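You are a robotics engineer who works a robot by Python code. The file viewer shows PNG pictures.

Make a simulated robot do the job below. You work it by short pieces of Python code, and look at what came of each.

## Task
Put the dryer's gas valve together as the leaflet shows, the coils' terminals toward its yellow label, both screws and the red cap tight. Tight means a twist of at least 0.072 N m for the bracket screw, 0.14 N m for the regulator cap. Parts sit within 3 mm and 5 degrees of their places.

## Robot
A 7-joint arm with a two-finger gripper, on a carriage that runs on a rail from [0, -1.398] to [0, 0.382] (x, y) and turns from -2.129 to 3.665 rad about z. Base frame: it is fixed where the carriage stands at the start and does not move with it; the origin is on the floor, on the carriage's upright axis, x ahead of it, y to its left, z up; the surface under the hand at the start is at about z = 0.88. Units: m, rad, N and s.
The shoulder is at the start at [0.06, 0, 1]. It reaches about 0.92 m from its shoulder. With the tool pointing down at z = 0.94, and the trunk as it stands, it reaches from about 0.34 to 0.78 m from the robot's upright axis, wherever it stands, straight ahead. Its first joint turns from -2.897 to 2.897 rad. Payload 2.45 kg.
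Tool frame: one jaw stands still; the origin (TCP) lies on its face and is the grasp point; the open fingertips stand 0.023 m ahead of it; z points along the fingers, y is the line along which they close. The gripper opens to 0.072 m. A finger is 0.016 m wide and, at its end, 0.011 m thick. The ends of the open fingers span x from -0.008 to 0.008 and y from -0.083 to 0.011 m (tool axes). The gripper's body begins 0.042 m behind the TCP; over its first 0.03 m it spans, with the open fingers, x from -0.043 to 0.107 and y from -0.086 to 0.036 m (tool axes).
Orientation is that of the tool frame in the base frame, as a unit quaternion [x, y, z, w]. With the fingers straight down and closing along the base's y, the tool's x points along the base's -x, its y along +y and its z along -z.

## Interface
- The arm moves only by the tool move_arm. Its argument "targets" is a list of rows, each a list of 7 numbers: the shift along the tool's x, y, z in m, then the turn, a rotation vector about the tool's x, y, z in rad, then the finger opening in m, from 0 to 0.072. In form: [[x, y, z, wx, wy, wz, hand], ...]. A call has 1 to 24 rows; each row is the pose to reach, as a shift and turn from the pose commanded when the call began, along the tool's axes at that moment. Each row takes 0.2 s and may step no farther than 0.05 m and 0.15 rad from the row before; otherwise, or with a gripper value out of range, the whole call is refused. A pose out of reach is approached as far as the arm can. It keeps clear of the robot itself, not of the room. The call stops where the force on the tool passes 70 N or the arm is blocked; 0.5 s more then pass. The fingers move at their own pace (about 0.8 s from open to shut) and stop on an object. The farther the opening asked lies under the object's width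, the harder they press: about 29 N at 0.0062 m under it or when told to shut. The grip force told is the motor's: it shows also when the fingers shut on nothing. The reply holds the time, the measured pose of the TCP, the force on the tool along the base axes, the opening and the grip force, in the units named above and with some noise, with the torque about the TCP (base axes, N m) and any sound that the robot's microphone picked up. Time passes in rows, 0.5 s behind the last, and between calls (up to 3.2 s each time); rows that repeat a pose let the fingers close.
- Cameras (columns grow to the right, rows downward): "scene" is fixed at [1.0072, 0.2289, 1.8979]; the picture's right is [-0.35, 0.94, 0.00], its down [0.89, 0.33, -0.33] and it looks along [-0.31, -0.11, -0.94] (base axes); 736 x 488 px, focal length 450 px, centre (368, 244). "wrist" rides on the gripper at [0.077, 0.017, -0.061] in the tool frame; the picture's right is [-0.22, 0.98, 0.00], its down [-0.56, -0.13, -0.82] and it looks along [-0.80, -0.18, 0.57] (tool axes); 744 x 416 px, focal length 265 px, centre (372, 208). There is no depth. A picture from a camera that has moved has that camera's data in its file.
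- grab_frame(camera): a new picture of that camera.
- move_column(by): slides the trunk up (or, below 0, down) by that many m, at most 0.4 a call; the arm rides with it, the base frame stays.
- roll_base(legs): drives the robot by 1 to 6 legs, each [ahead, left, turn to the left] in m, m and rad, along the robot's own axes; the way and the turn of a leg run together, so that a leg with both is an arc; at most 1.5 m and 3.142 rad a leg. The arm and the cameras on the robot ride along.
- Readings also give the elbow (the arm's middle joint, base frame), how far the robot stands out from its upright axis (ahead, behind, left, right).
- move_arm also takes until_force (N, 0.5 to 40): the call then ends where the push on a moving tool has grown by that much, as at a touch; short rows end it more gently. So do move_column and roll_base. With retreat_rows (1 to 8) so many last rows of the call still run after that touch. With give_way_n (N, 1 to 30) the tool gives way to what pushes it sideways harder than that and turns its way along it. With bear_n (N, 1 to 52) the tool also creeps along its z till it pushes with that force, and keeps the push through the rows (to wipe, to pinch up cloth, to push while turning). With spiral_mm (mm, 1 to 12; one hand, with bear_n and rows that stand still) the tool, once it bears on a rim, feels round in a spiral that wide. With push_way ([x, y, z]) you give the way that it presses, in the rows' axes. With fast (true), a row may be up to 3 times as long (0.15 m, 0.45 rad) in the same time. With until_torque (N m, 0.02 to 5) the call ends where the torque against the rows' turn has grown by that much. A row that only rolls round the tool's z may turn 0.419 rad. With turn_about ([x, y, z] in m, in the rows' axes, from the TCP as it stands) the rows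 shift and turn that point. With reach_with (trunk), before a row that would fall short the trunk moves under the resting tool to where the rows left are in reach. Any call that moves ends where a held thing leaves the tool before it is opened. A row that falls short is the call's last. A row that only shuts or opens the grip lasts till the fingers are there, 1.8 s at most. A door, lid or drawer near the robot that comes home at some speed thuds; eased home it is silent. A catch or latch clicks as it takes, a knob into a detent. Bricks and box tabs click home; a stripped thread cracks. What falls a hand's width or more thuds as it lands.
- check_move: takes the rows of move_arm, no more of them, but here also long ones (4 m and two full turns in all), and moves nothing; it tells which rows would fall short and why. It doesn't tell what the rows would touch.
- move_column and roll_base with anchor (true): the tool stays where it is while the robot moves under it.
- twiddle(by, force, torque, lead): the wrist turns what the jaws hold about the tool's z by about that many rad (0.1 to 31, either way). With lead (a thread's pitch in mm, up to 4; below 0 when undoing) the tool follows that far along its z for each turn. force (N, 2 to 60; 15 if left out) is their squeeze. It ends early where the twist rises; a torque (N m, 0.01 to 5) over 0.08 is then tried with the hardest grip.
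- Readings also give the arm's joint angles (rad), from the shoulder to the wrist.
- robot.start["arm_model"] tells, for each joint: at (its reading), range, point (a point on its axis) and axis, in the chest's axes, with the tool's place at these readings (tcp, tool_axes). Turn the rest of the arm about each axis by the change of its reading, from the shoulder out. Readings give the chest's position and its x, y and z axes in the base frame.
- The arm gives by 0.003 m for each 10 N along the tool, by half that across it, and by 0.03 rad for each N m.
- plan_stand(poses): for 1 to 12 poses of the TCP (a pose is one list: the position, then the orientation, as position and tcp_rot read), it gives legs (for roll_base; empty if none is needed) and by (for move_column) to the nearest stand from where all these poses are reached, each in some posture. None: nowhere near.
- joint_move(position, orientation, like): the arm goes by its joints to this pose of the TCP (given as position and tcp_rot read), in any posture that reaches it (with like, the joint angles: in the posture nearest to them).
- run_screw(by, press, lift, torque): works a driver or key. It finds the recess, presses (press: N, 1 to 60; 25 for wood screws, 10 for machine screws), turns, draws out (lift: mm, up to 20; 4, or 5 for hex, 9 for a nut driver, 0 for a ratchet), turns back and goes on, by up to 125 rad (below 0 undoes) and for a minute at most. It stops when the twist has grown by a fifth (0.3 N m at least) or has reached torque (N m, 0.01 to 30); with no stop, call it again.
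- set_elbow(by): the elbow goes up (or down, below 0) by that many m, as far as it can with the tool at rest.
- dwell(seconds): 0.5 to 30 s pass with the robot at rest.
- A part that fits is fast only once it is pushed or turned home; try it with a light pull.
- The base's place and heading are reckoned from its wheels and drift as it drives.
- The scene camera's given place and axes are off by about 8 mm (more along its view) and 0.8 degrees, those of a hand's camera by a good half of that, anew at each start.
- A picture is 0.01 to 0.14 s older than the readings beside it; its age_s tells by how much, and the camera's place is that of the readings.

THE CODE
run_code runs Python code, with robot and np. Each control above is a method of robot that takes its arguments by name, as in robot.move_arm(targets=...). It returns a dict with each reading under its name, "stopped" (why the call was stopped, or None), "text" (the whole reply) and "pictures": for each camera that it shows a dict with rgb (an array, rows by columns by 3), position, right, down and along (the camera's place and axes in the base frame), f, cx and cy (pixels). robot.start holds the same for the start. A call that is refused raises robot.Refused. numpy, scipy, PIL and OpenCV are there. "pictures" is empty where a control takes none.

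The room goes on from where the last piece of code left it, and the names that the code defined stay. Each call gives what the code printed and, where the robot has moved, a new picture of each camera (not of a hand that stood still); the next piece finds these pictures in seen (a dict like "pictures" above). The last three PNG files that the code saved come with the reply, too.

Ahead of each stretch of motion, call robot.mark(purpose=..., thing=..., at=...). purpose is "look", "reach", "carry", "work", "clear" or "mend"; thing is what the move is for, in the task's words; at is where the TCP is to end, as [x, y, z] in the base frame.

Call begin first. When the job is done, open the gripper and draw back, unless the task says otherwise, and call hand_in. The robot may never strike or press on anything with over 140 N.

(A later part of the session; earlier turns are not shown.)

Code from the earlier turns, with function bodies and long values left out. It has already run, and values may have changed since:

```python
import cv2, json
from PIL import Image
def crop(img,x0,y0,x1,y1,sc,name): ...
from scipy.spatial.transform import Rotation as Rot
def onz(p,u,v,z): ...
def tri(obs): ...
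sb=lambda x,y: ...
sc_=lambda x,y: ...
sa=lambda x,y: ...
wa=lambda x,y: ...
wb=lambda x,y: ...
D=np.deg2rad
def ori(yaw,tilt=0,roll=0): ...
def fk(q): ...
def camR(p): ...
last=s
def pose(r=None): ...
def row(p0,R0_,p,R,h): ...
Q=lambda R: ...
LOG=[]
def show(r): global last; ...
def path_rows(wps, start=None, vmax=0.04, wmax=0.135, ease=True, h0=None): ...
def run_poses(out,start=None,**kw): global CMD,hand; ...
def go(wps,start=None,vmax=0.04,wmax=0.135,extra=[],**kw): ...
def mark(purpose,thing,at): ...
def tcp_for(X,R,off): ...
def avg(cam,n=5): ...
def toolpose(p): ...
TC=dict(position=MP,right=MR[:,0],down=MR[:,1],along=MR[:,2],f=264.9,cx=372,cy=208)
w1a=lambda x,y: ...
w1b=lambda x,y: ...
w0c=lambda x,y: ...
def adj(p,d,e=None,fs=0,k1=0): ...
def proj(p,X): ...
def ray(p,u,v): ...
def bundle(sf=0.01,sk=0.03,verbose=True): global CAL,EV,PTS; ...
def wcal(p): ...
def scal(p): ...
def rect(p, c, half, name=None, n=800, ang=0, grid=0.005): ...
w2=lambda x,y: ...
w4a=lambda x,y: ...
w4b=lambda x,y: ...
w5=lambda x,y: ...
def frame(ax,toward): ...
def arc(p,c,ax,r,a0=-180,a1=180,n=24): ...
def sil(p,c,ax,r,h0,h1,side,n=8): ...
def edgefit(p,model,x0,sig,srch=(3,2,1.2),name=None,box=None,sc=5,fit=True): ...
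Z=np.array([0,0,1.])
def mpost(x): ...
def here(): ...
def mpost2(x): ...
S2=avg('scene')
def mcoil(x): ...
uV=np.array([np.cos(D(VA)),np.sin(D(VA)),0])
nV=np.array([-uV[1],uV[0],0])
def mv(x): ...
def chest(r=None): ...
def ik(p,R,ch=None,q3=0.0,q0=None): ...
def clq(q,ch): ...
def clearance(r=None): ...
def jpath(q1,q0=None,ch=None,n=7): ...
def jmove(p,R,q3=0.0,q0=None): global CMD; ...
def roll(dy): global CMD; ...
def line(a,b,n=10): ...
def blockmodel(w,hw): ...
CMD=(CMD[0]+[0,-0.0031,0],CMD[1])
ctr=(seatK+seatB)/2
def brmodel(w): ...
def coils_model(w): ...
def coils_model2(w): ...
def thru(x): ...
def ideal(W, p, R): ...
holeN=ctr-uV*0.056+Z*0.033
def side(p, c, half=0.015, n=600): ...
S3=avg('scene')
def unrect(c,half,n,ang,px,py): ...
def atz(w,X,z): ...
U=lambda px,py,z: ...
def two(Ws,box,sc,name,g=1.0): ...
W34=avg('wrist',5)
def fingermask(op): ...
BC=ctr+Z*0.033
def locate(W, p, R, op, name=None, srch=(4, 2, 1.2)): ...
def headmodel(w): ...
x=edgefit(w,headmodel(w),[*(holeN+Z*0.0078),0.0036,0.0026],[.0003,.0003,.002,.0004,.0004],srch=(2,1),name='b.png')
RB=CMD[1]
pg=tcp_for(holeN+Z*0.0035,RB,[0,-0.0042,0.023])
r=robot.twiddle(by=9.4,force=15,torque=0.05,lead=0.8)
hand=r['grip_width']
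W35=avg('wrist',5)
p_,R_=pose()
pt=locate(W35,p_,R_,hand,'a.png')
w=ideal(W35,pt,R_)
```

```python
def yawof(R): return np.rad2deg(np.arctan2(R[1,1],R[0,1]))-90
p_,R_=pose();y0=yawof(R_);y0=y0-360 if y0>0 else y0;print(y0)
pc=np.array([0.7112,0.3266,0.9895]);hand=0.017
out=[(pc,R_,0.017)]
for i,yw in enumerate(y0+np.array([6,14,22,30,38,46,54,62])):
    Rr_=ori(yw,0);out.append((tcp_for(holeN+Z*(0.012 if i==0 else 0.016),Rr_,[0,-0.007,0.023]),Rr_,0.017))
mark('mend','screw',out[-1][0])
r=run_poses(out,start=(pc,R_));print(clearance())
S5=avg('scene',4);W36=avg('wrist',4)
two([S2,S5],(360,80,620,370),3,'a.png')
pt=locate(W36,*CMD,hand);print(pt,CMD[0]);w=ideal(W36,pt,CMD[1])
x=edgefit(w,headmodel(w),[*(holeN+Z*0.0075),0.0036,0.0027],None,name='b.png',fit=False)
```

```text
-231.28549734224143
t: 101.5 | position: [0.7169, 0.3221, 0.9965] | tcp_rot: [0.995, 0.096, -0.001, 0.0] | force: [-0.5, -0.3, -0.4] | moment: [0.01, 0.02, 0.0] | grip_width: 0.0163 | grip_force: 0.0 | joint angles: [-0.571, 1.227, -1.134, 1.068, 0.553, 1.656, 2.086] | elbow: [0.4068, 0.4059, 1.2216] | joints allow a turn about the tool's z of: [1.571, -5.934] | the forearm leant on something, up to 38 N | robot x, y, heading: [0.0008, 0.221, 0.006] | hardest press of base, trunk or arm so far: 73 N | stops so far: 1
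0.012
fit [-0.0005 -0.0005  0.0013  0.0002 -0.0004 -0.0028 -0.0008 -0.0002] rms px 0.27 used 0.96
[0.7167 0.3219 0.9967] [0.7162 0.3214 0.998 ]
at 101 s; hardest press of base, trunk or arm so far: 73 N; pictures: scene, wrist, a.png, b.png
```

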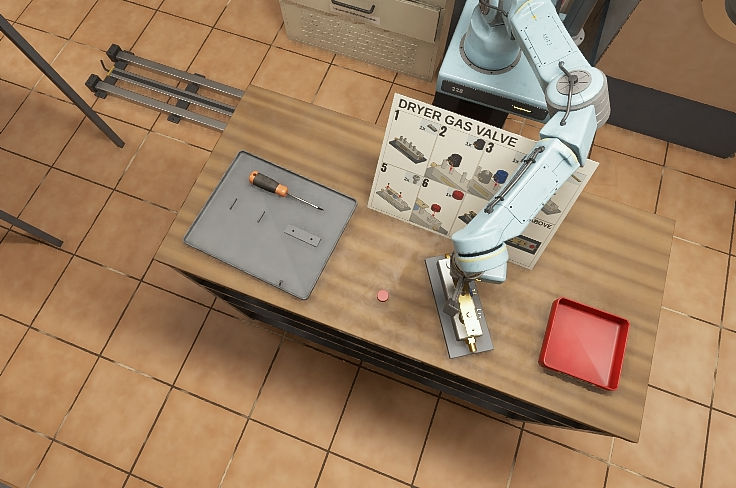

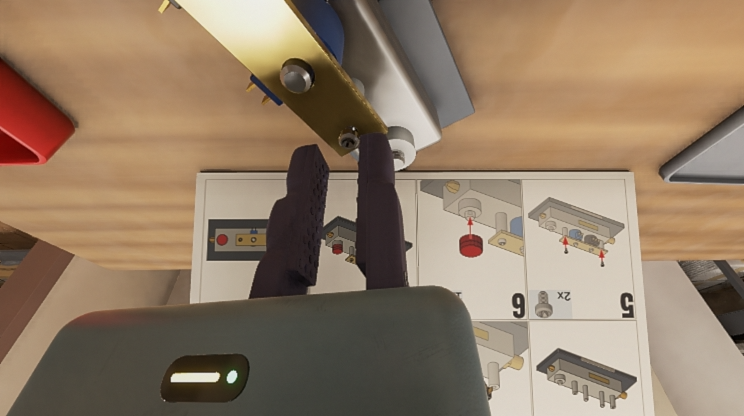

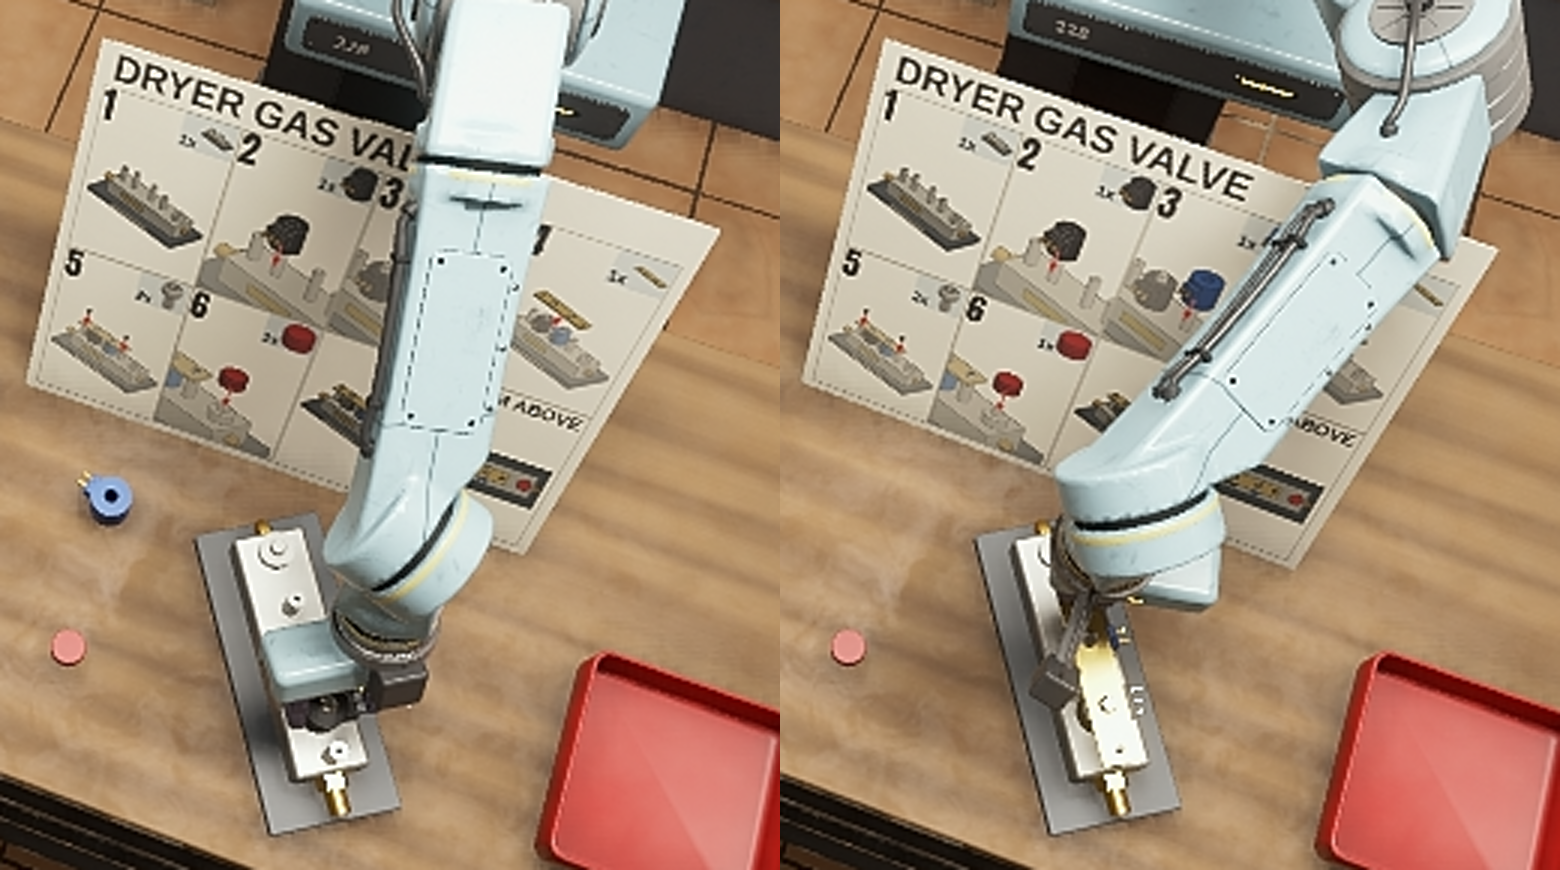

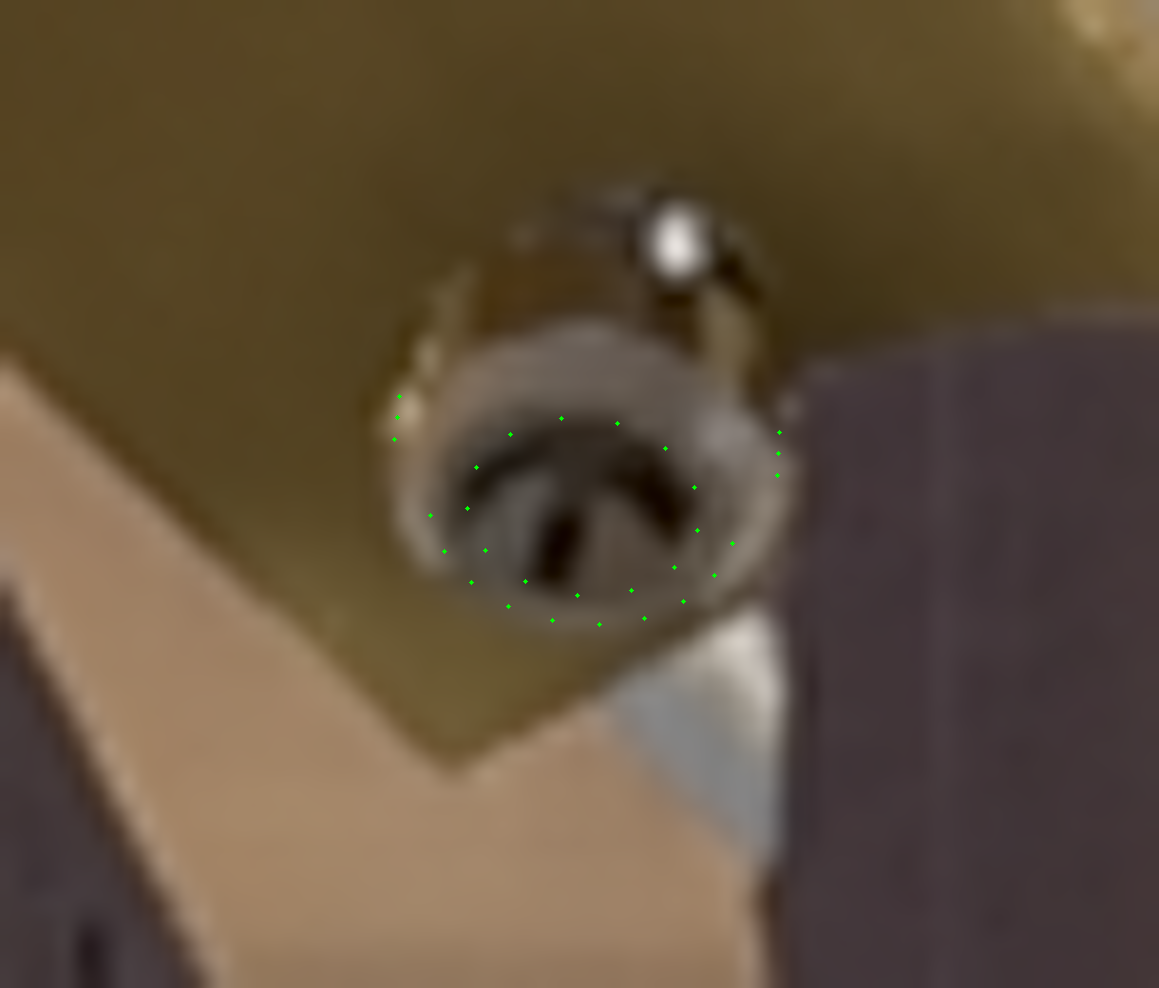

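```python
print('model clearance at the contact',clq([-0.632,1.354,-1.388,1.107,0.731,1.819,3.025],chest()))
sc5=scal(S5);cs=[onz(sc5,360+(x-780)/3,80+y/3,z) for x,y,z in ((803,383,0.885),(1293,569,0.885),(883,38,1.148),(1498,248,1.148))];print(cs)
LF=np.array([(cs[0]*(1-b)+cs[1]*b)*(1-a)+(cs[2]*(1-b)+cs[3]*b)*a for a in np.linspace(0,1,20) for b in np.linspace(0,1,40)])
def spin(X0,X1,y0,y1,off0,off1,h,tilt=0,step=22.0):
    n_=max(1,int(np.ceil(abs(y1-y0)/step)));o=[]
    for f in np.linspace(0,1,n_+1)[1:]:
        R_=ori(y0+(y1-y0)*f,tilt);o.append((tcp_for(X0+(X1-X0)*f,R_,np.array(off0)+(np.array(off1)-off0)*f),R_,h))
    return o
ya=y0+62;offo=np.array([0,-0.008,0.023])
mark('mend','screw',holeN+Z*0.03)
r=run_poses(spin(holeN+Z*0.016,holeN+Z*0.012,ya,0,offo,offo,0.017),start=(pt,CMD[1]));print(clearance())
```

```text
model clearance at the contact -0.027
[array([0.5965, 0.0703, 0.885 ]), array([0.6093, 0.4877, 0.885 ]), array([0.4471, 0.0722, 1.148 ]), array([0.4596, 0.4921, 1.148 ])]
Traceback (most recent call last):
  File "code53", line 12, in <module>
    r=run_poses(spin(holeN+Z*0.016,holeN+Z*0.012,ya,0,offo,offo,0.017),start=(pt,CMD[1]));print(clearance())
  File "code5", line 31, in run_poses
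    r=robot.move_arm(targets=[[float(x) for x in row(p0,Rs,*o)] for o in ch],**kw); show(r)
Refused: row 1 steps farther than a row can; nothing moved
at 101 s; hardest press of base, trunk or arm so far: 73 N; pictures: scene, wrist
```

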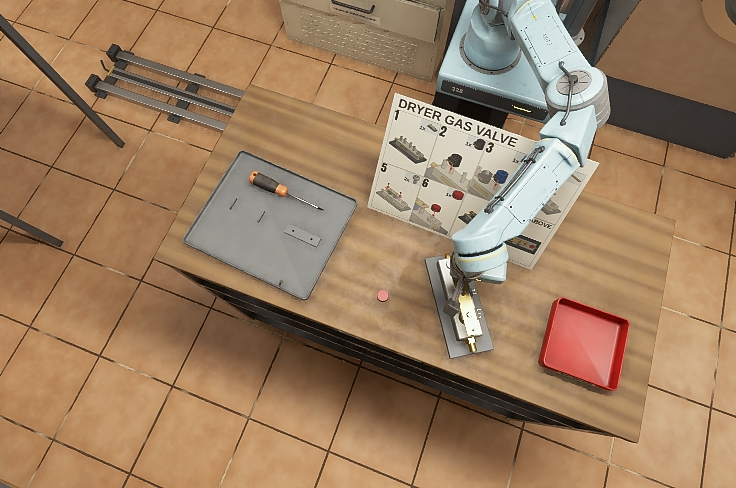

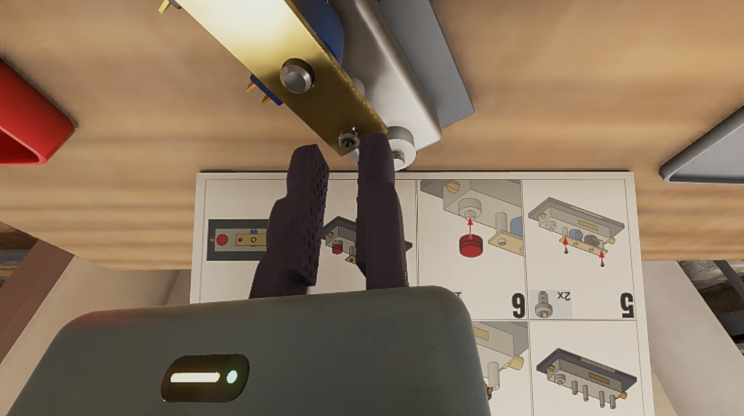

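```python
def turn(deg,off,step=22.0,pre=[],post=[],**kw):
    # turn by deg (+ = anticlockwise from above) about the upright through the tool point off
    global CMD,hand
    p0,Rs_=CMD;ax=Rs_.T@Z;n_=max(1,int(np.ceil(abs(deg)/step)))
    rows=[[0,0,0,0,0,0,h] for h in pre]
    if pre: hand=pre[-1]
    rows+=[[0,0,0,*[float(v) for v in np.round(ax*D(deg)*f,6)],hand] for f in np.linspace(0,1,n_+1)[1:]]
    rows+=[rows[-1][:6]+[h] for h in post]
    r=robot.move_arm(targets=rows,turn_about=[float(v) for v in off],**kw);show(r)
    if r['stopped']:
        d=(yawof(pose()[1])-yawof(Rs_)-deg/2+180)%360-180+deg/2;print('STOPPED after',d)
    else:
        d=deg;hand=rows[-1][6]
    X=p0+Rs_@np.array(off);Rn=Rot.from_euler('z',D(d)).as_matrix()@Rs_;CMD=(X-Rn@np.array(off),Rn);return r
CMD=(pt,CMD[1]);off=CMD[1].T@(holeN-pt);print(off)
mark('mend','screw',holeN+Z*0.038)
r=turn(-ya,[off[0],off[1],0]);print(clearance(),CMD[0])
```

```text
[-0.0006 -0.0066  0.0377]
Traceback (most recent call last):
  File "code54", line 18, in <module>
    r=turn(-ya,[off[0],off[1],0]);print(clearance(),CMD[0])
  File "code54", line 10, in turn
    r=robot.move_arm(targets=rows,turn_about=[float(v) for v in off],**kw);show(r)
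Refused: row 1 steps farther than a row can; nothing moved
at 101 s; hardest press of base, trunk or arm so far: 73 N; pictures: scene, wrist
```

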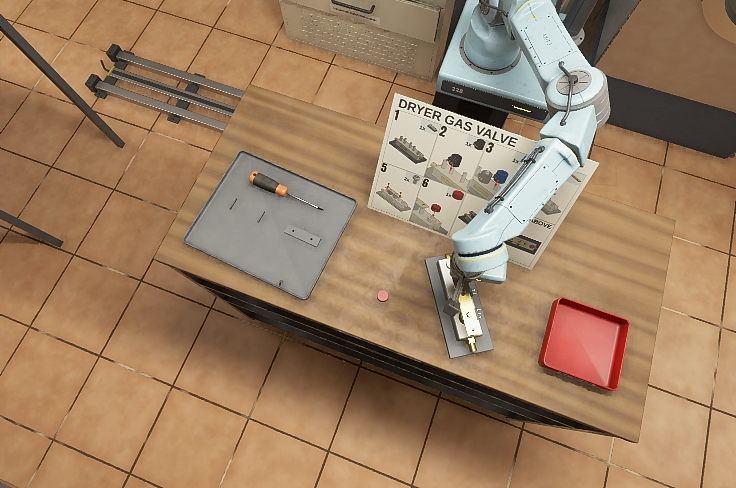

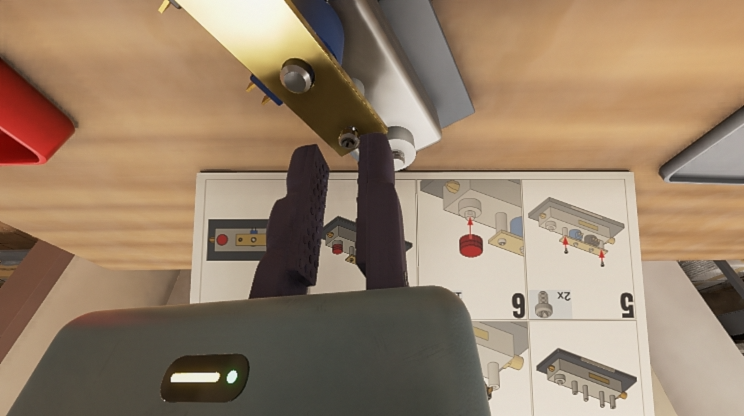

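```python
mark('mend','screw',holeN+Z*0.038)
r=turn(-ya,[off[0],off[1],0],step=17,fast=True);print(clearance(),CMD[0])
```

```text
t: 103.9 | position: [0.7153, 0.3336, 0.9979] | tcp_rot: [-0.002, 1.0, 0.001, -0.001] | force: [0.7, -0.3, 0.9] | moment: [0.0, 0.06, 0.0] | grip_width: 0.0163 | grip_force: 0.0 | joint angles: [-0.344, 1.012, -0.408, 1.068, 0.009, 1.337, -0.426] | elbow: [0.4061, 0.3354, 1.2854] | joints allow a turn about the tool's z of: [4.538, -2.967] | robot x, y, heading: [0.0008, 0.221, 0.006] | hardest press of base, trunk or arm so far: 73 N | stops so far: 1
0.071 [0.7143 0.3348 0.9967]
at 104 s; hardest press of base, trunk or arm so far: 73 N; pictures: scene, wrist
```

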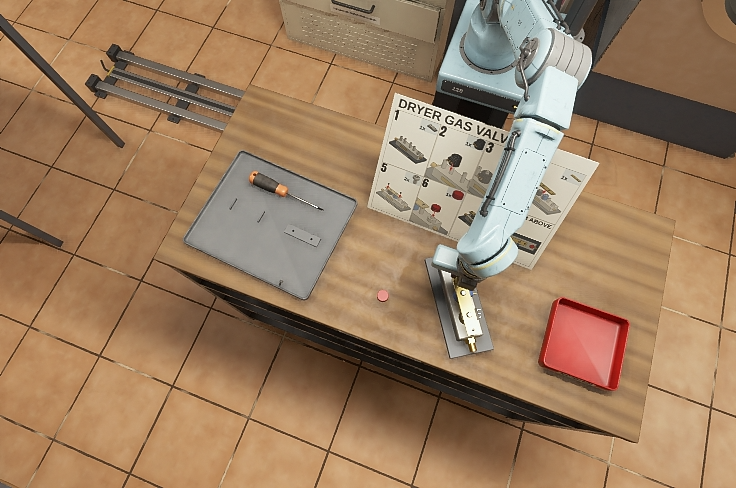

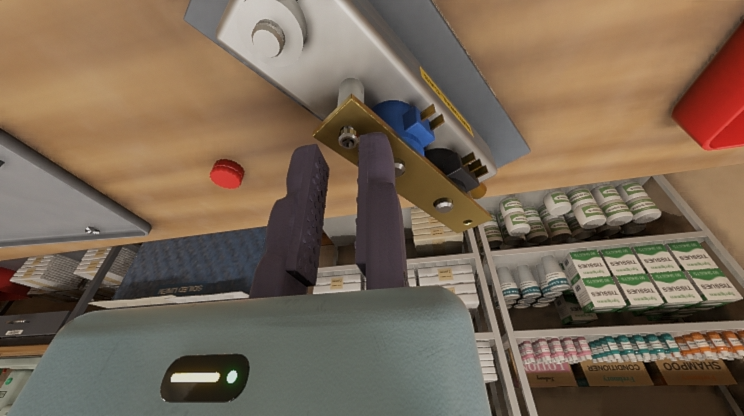

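```python
W37=avg('wrist',4);P37=(locate(W37,*CMD,hand),CMD[1])
pg=tcp_for(holeN+Z*0.002,ori(105,0),[0,-0.0042,0.023])
mark('reach','screw',pg)
show(robot.set_elbow(by=0.03))
W=avg('wrist',3);pt=locate(W,*CMD,hand);print(pt)
offo=np.array([0,-0.0075,0.023]);offc=np.array([0,-0.0042,0.023]);OPEN=0.015
r=run_poses(spin(holeN+Z*0.0145,holeN+Z*0.002,0,105,offo,offo,0.017,step=15),start=(pt,CMD[1]),fast=True);print(clearance())
def gripscrew(hole,h,offc,ask,name=None):
    global WL
    WL=avg('wrist',3);R_=CMD[1];pt=locate(WL,*CMD,hand);print('off',R_.T@(hole-pt),'cmd err',pt-CMD[0])
    assert np.linalg.norm(pt-CMD[0])<0.004
    if name:
        w=ideal(WL,pt,R_);edgefit(w,lambda x:[arc(w,hole+Z*0.0042,Z,0.0027),arc(w,hole+Z*0.0078,Z,0.0027,n=10)],[0],None,name=name,fit=False)
    pg=tcp_for(hole+Z*h,R_,offc)
    return run_poses([(pg,R_,hand),(pg,R_,ask)],start=(pt,R_))
r=gripscrew(holeN,0.002,offc,0.0055,'a.png')
mark('work','screw',CMD[0])
r=turn(-180,offc,step=15,fast=True,until_torque=0.07);print(clearance())
W38=avg('wrist',3);two([WL,W38],(310,115,390,190),9,'b.png',0.7)
```

```text
fit [ 0.0009  0.     -0.0005 -0.0088  0.0002 -0.0064  0.      0.0006] rms px 0.35 used 0.95
t: 104.6 | position: [0.7144, 0.3338, 0.9981] | tcp_rot: [0.001, 1.0, 0.0, -0.001] | force: [-0.7, 0.8, 0.8] | moment: [0.04, -0.03, 0.03] | grip_width: 0.0163 | grip_force: 0.0 | joint angles: [-0.272, 0.991, -0.248, 1.066, -0.133, 1.309, -0.33] | elbow: [0.4082, 0.3133, 1.2877] | out of reach, approached as far as the arm can: row 1 | robot x, y, heading: [0.0008, 0.221, 0.006] | hardest press of base, trunk or arm so far: 73 N | stops so far: 1
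fit [ 0.0003  0.0008 -0.0007 -0.0082  0.001  -0.0001  0.      0.0004] rms px 0.39 used 0.94
[0.714  0.3341 0.9974]
t: 106.6 | position: [0.7088, 0.3269, 0.9839] | tcp_rot: [0.795, -0.607, 0.001, 0.001] | force: [0.0, 0.1, 0.4] | moment: [-0.02, 0.02, -0.01] | grip_width: 0.0163 | grip_force: 0.1 | joint angles: [-0.063, 0.983, 0.187, 1.122, -0.524, 1.239, -1.913] | elbow: [0.4182, 0.2557, 1.2944] | joints allow a turn about the tool's z of: [6.283, -1.222] | robot x, y, heading: [0.0008, 0.2211, 0.006] | hardest press of base, trunk or arm so far: 73 N | stops so far: 1
0.076
fit [-0.0003 -0.0015  0.0008  0.0036  0.0075  0.0054 -0.0006  0.0005] rms px 0.3 used 0.92
off [ 0.0014 -0.0068  0.0242] cmd err [ 0.0003  0.0015 -0.0008]
t: 107.4 | position: [0.7116, 0.3253, 0.9839] | tcp_rot: [0.795, -0.607, 0.001, 0.001] | force: [-0.7, 0.5, -0.6] | moment: [-0.01, 0.03, -0.02] | grip_width: 0.0079 | grip_force: 20.3 | joint angles: [-0.063, 0.988, 0.187, 1.11, -0.525, 1.248, -1.92] | elbow: [0.4196, 0.2556, 1.2926] | joints allow a turn about the tool's z of: [6.283, -1.222] | robot x, y, heading: [0.0008, 0.221, 0.006] | hardest press of base, trunk or arm so far: 73 N | stops so far: 1
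t: 110.2 | position: [0.7185, 0.3285, 0.9843] | tcp_rot: [0.61, 0.792, 0.0, 0.0] | force: [-1.5, 2.9, 0.6] | moment: [0.03, 0.02, -0.06] | grip_width: 0.0079 | grip_force: 20.4 | joint angles: [-0.38, 1.059, -0.525, 1.056, 0.12, 1.353, 0.817] | elbow: [0.4093, 0.3435, 1.2701] | joints allow a turn about the tool's z of: [3.142, -4.363] | robot x, y, heading: [0.0008, 0.2211, 0.006] | hardest press of base, trunk or arm so far: 73 N | stops so far: 1
0.055
at 110 s; hardest press of base, trunk or arm so far: 73 N; pictures: scene, wrist, a.png, b.png
```

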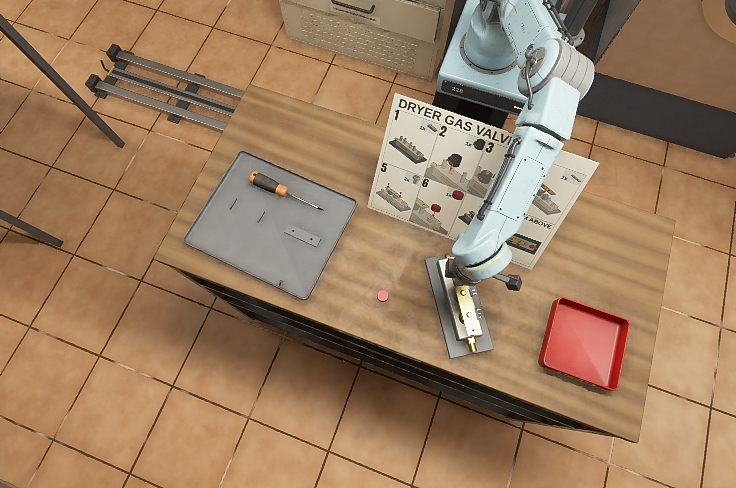

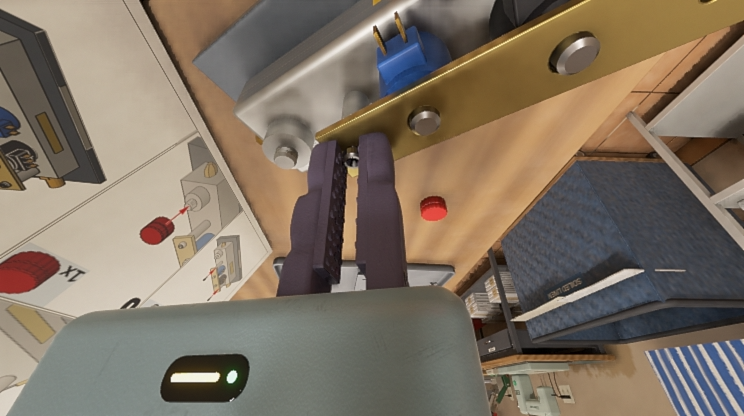

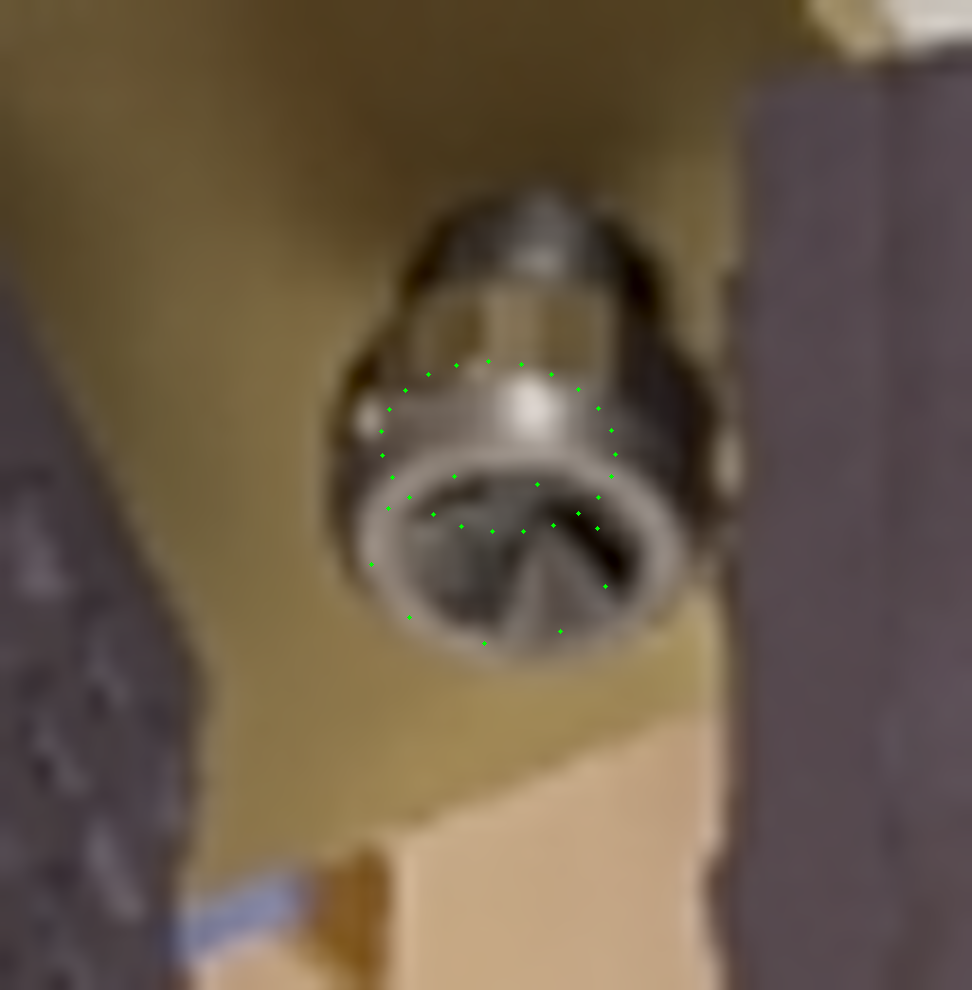

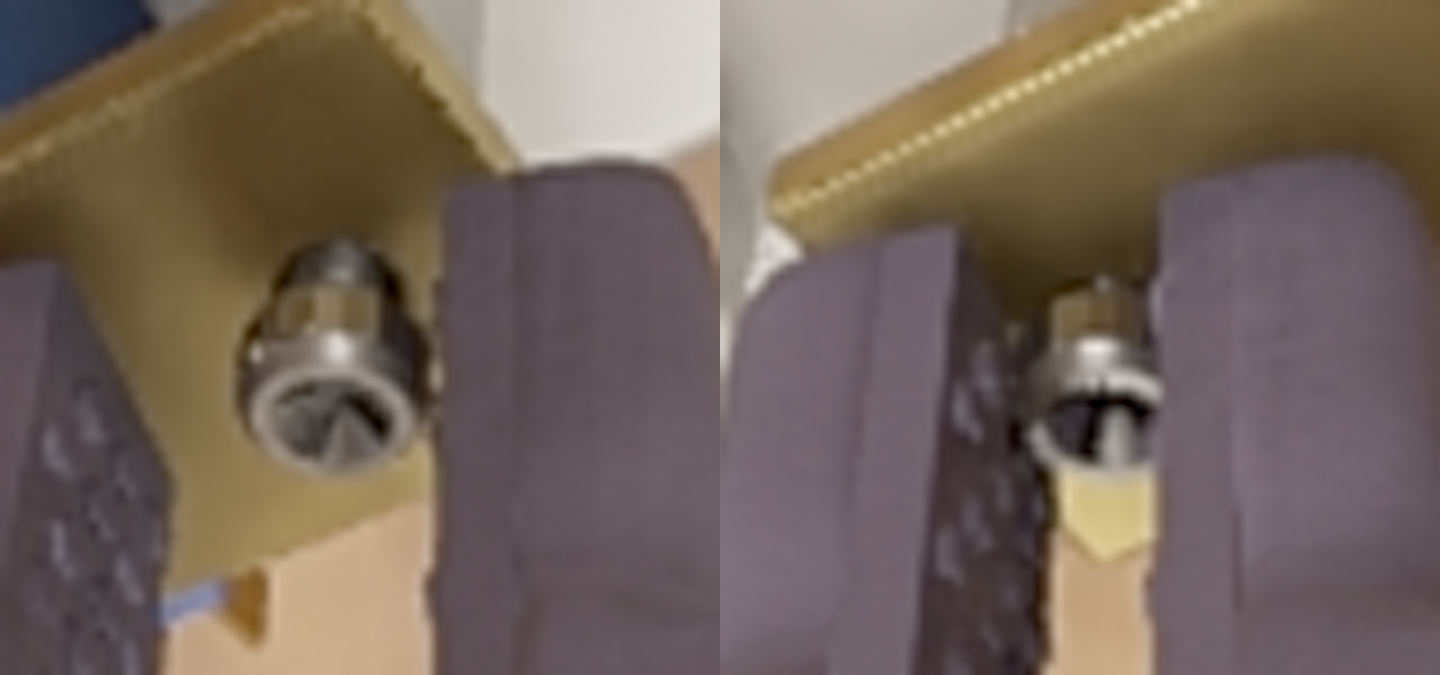

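```python
def brief(r):
    print('  p',r['position'],'F',r['force'],'M',r['moment'],'g',r['grip_width'],r['grip_force'],'q3',r['joint angles'][2],'q7',r['joint angles'][6],'cl',clearance(r),
          [l for l in r['text'].split('\n') if not l.startswith(('t:','position','tcp_rot','force','moment','grip_','joint','elbow','robot x','stands','chest','trunk','hardest','stops so'))])
def show(r):
    global last
    last=r; LOG.append({k:v for k,v in r.items() if k!='pictures'}); brief(r)
def rewind(X0,X1,y0,y1,offc,ask,tilt=0,gap=0.003,op=0.015,step=20):
    offo=np.array(offc)-[0,gap,0];Ra=ori(y0,tilt);Rb_=ori(y1,tilt)
    out=[(CMD[0],CMD[1],op),(tcp_for(X0,Ra,offo),Ra,op)]+spin(X0,X1,y0,y1,offo,offo,op,tilt,step)+[(tcp_for(X1,Rb_,offc),Rb_,op),(tcp_for(X1,Rb_,offc),Rb_,ask)]
    return run_poses(out,start=CMD,fast=True)
AX=holeN+[-0.0001,0.0003,0];h=0.002;shots=[W38];NS=1
mark('work','screw',CMD[0])
for i in range(3):
    r=rewind(AX+Z*h,AX+Z*(h-0.0003),yawof(CMD[1]),105,offc,0.0055);h-=0.0003
    assert not r['stopped'] and r['joint angles'][2]>0.05 and 0.007<r['grip_width']<0.0095
    r=turn(-180,offc,step=15,fast=True,until_torque=0.07);NS+=1
    shots.append(avg('wrist',3))
    if r['stopped'] or clearance()<0.04: break
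two(shots,(335,125,370,185),11,'a.png',0.7)
```

```text
p [0.7116, 0.3254, 0.9852] F [-2.6, -0.8, 1.2] M [0.01, -0.01, 0.01] g 0.0079 19.2 q3 0.209 q7 -1.915 cl 0.076 []
  p [0.7183, 0.3307, 0.9837] F [-1.9, 2.8, 0.4] M [0.06, 0.01, 0.01] g 0.0079 19.5 q3 -0.538 q7 0.812 cl 0.056 []
  p [0.7117, 0.3265, 0.9843] F [0.5, 0.8, 0.0] M [-0.01, 0.04, -0.01] g 0.0079 19.6 q3 0.222 q7 -1.899 cl 0.076 []
  p [0.7177, 0.3289, 0.9835] F [-0.3, 1.8, 0.8] M [0.06, 0.02, -0.04] g 0.0079 19.7 q3 -0.52 q7 0.826 cl 0.056 []
  p [0.7111, 0.3263, 0.9846] F [-2.7, -1.2, 0.3] M [-0.07, 0.03, 0.0] g 0.0079 20.0 q3 0.208 q7 -1.92 cl 0.075 []
  p [0.7187, 0.3295, 0.9841] F [-5.3, 1.3, -0.8] M [0.0, 0.06, 0.0] g 0.0079 19.7 q3 -0.536 q7 0.805 cl 0.054 []
at 129 s; hardest press of base, trunk or arm so far: 73 N; pictures: scene, wrist, a.png
```

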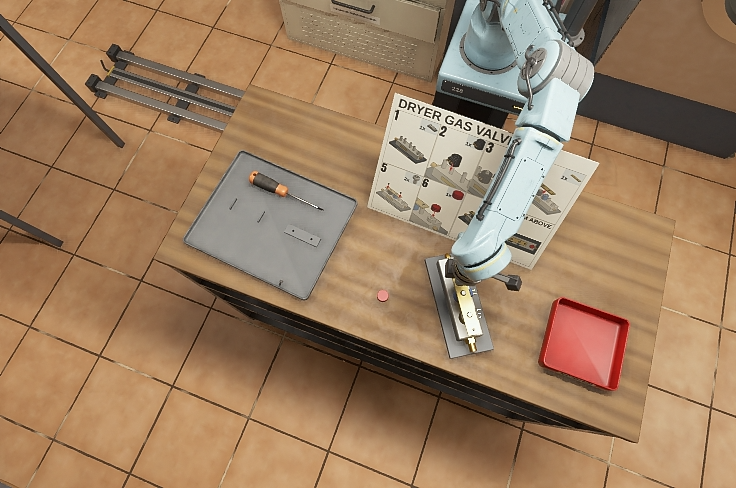

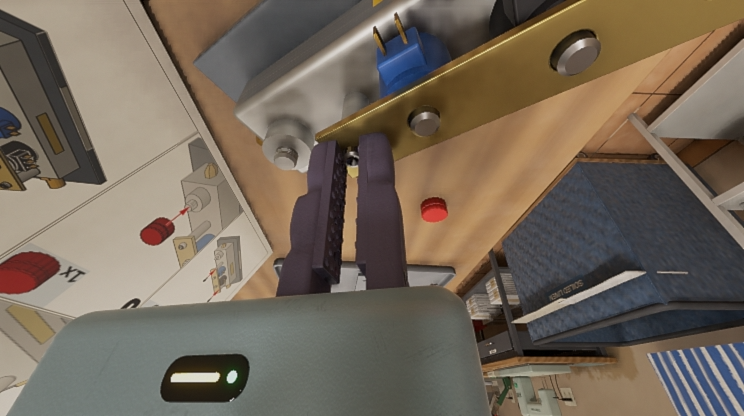

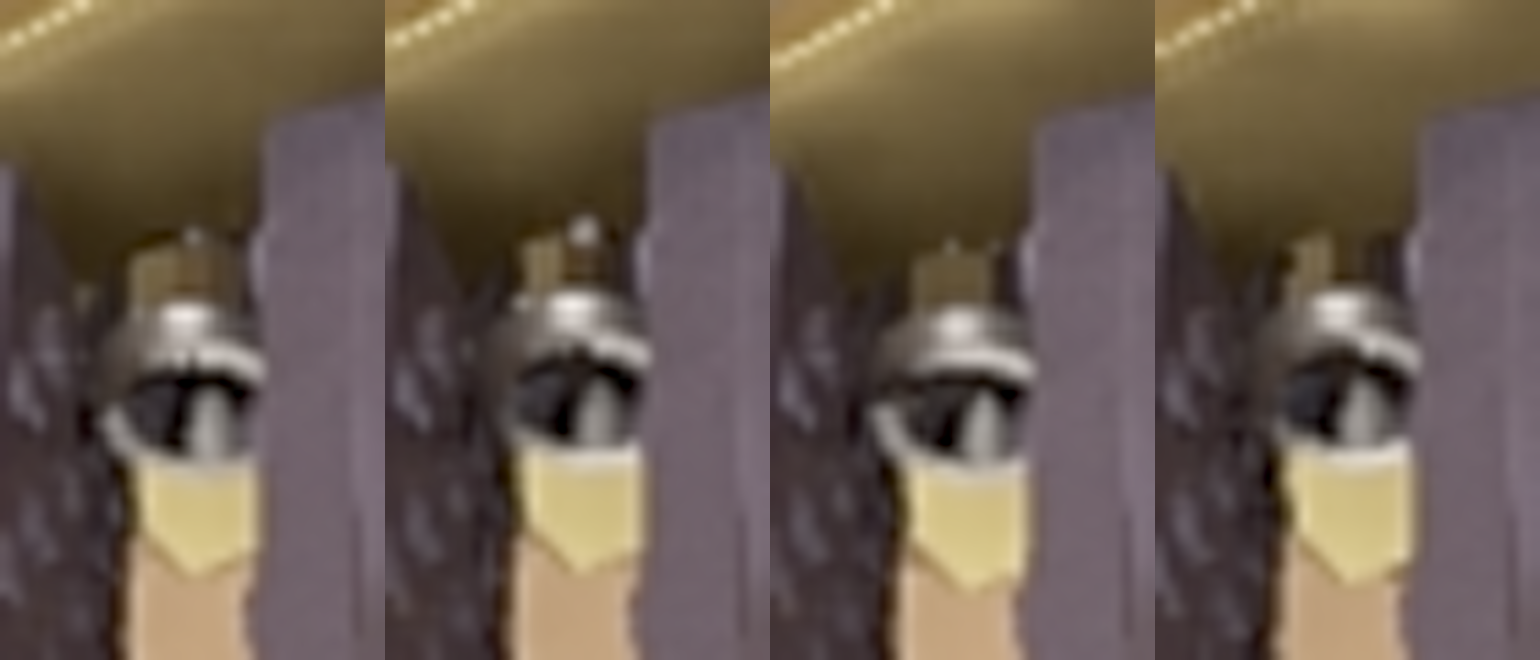

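```python
zs=[locate(W,CMD[0],CMD[1],0.008) for W in shots];print(np.array(zs),CMD[0])
hz=zs[-1][2]-0.023-0.959;print('tips above bracket',hz)
drop=float(np.clip(hz-0.0008,0,0.0012))
mark('work','screw',CMD[0]-Z*drop)
for i in range(3):
    d_=drop*(0.6,0.4,0)[i]
    r=rewind(AX+Z*h,AX+Z*(h-d_),yawof(CMD[1]),105,offc,0.0055);h-=d_
    assert not r['stopped'] and r['joint angles'][2]>0.05 and 0.007<r['grip_width']<0.0095
    r=turn(-180,offc,step=15,fast=True,until_torque=0.06);NS+=1
    shots.append(avg('wrist',3))
    if r['stopped'] or clearance()<0.04: break
print(locate(shots[-1],*CMD,0.008))
two(shots[-4:],(335,125,370,185),11,'a.png',0.7)
```

```text
fit [ 0.0001  0.0001 -0.0001 -0.0033 -0.0014  0.0001 -0.0002 -0.    ] rms px 0.3 used 0.98
fit [ 0.0001 -0.0001 -0.0005 -0.0047 -0.0004  0.0043 -0.0003  0.    ] rms px 0.3 used 0.96
fit [ 0.0004 -0.0006  0.0003 -0.0041 -0.0017  0.0168  0.0003  0.    ] rms px 0.36 used 0.96
fit [ 0.0003 -0.0003  0.0004 -0.0029 -0.0024  0.0098  0.0003  0.    ] rms px 0.38 used 0.98
[[0.7187 0.3295 0.9832]
 [0.7187 0.3297 0.9836]
 [0.7184 0.3303 0.9828]
 [0.7186 0.33   0.9827]] [0.7189 0.3297 0.9831]
tips above bracket 0.0007427364749649223
  p [0.7113, 0.3262, 0.9845] F [0.7, 0.3, -0.4] M [-0.06, 0.02, -0.01] g 0.0079 20.6 q3 0.222 q7 -1.902 cl 0.076 []
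  p [0.7187, 0.3302, 0.984] F [-1.1, 3.1, 0.1] M [0.06, 0.04, -0.06] g 0.0079 19.7 q3 -0.51 q7 0.82 cl 0.057 []
  p [0.7114, 0.3257, 0.9843] F [0.6, 0.5, -0.4] M [0.02, -0.01, 0.07] g 0.0079 19.7 q3 0.216 q7 -1.906 cl 0.076 []
  p [0.7182, 0.3284, 0.984] F [-1.4, 3.3, -0.5] M [0.08, 0.05, -0.02] g 0.0079 19.6 q3 -0.522 q7 0.82 cl 0.055 []
  p [0.7121, 0.3263, 0.9838] F [0.5, 1.6, 0.0] M [-0.01, 0.03, 0.0] g 0.0079 19.9 q3 0.232 q7 -1.899 cl 0.074 []
  p [0.7187, 0.3284, 0.9839] F [-0.6, 2.7, 0.4] M [0.0, 0.03, 0.01] g 0.0079 20.4 q3 -0.504 q7 0.833 cl 0.057 []
fit [ 0.0006 -0.0007 -0.0005  0.0789  0.0437  0.0236 -0.0015 -0.    ] rms px 0.26 used 0.87
[0.7183 0.3303 0.9836]
at 147 s; hardest press of base, trunk or arm so far: 73 N; pictures: scene, wrist, a.png
```

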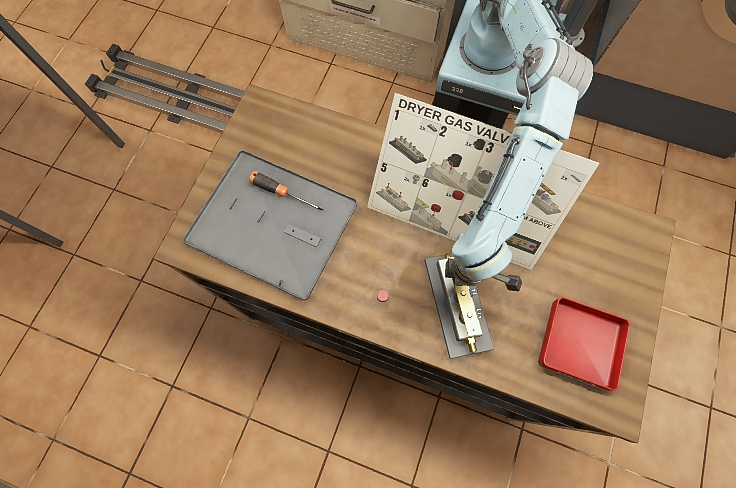

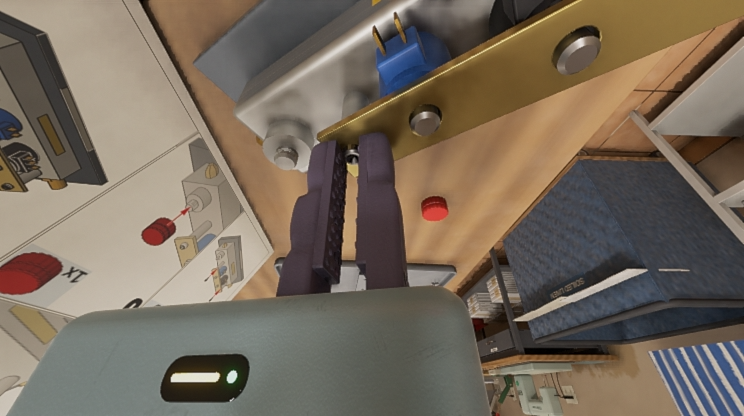

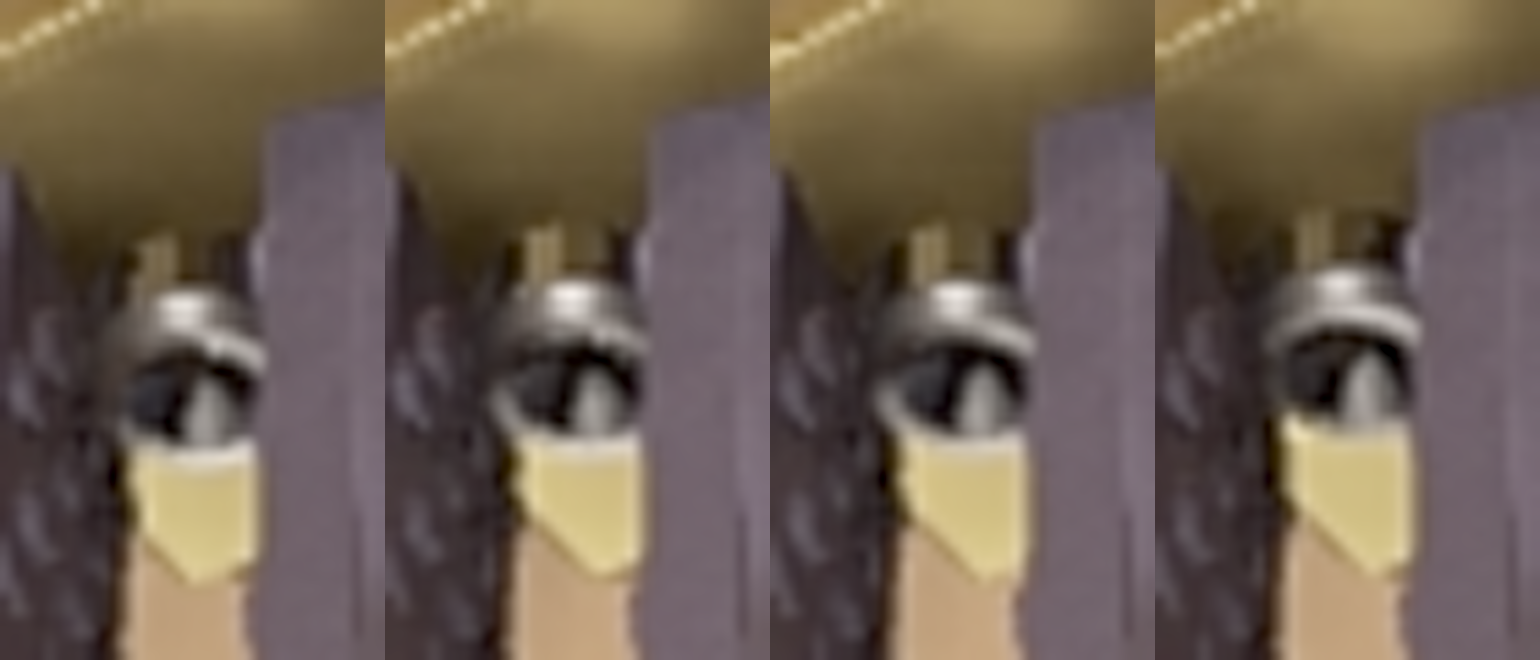

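```python
def vst(Ws,box,sc,name,g=0.8):
    im=np.clip(np.vstack([cv2.resize(W['rgb'][box[1]:box[3],box[0]:box[2]],None,fx=sc,fy=sc,interpolation=cv2.INTER_CUBIC) for W in Ws]),0,255)
    Image.fromarray((255*(im/255)**g).astype(np.uint8)).save(name)
vst([shots[0],shots[-1]],(230,0,744,190),3,'a.png')
S6=avg('scene',4);two([S3,S6],(415,240,505,365),8,'b.png')
locate(shots[-1],*CMD,0.008,'c.png')
```

```text
fit [ 0.0006 -0.0007 -0.0005  0.0789  0.0437  0.0236 -0.0015 -0.    ] rms px 0.26 used 0.87
at 147 s; hardest press of base, trunk or arm so far: 73 N; pictures: a.png, b.png, c.png
```

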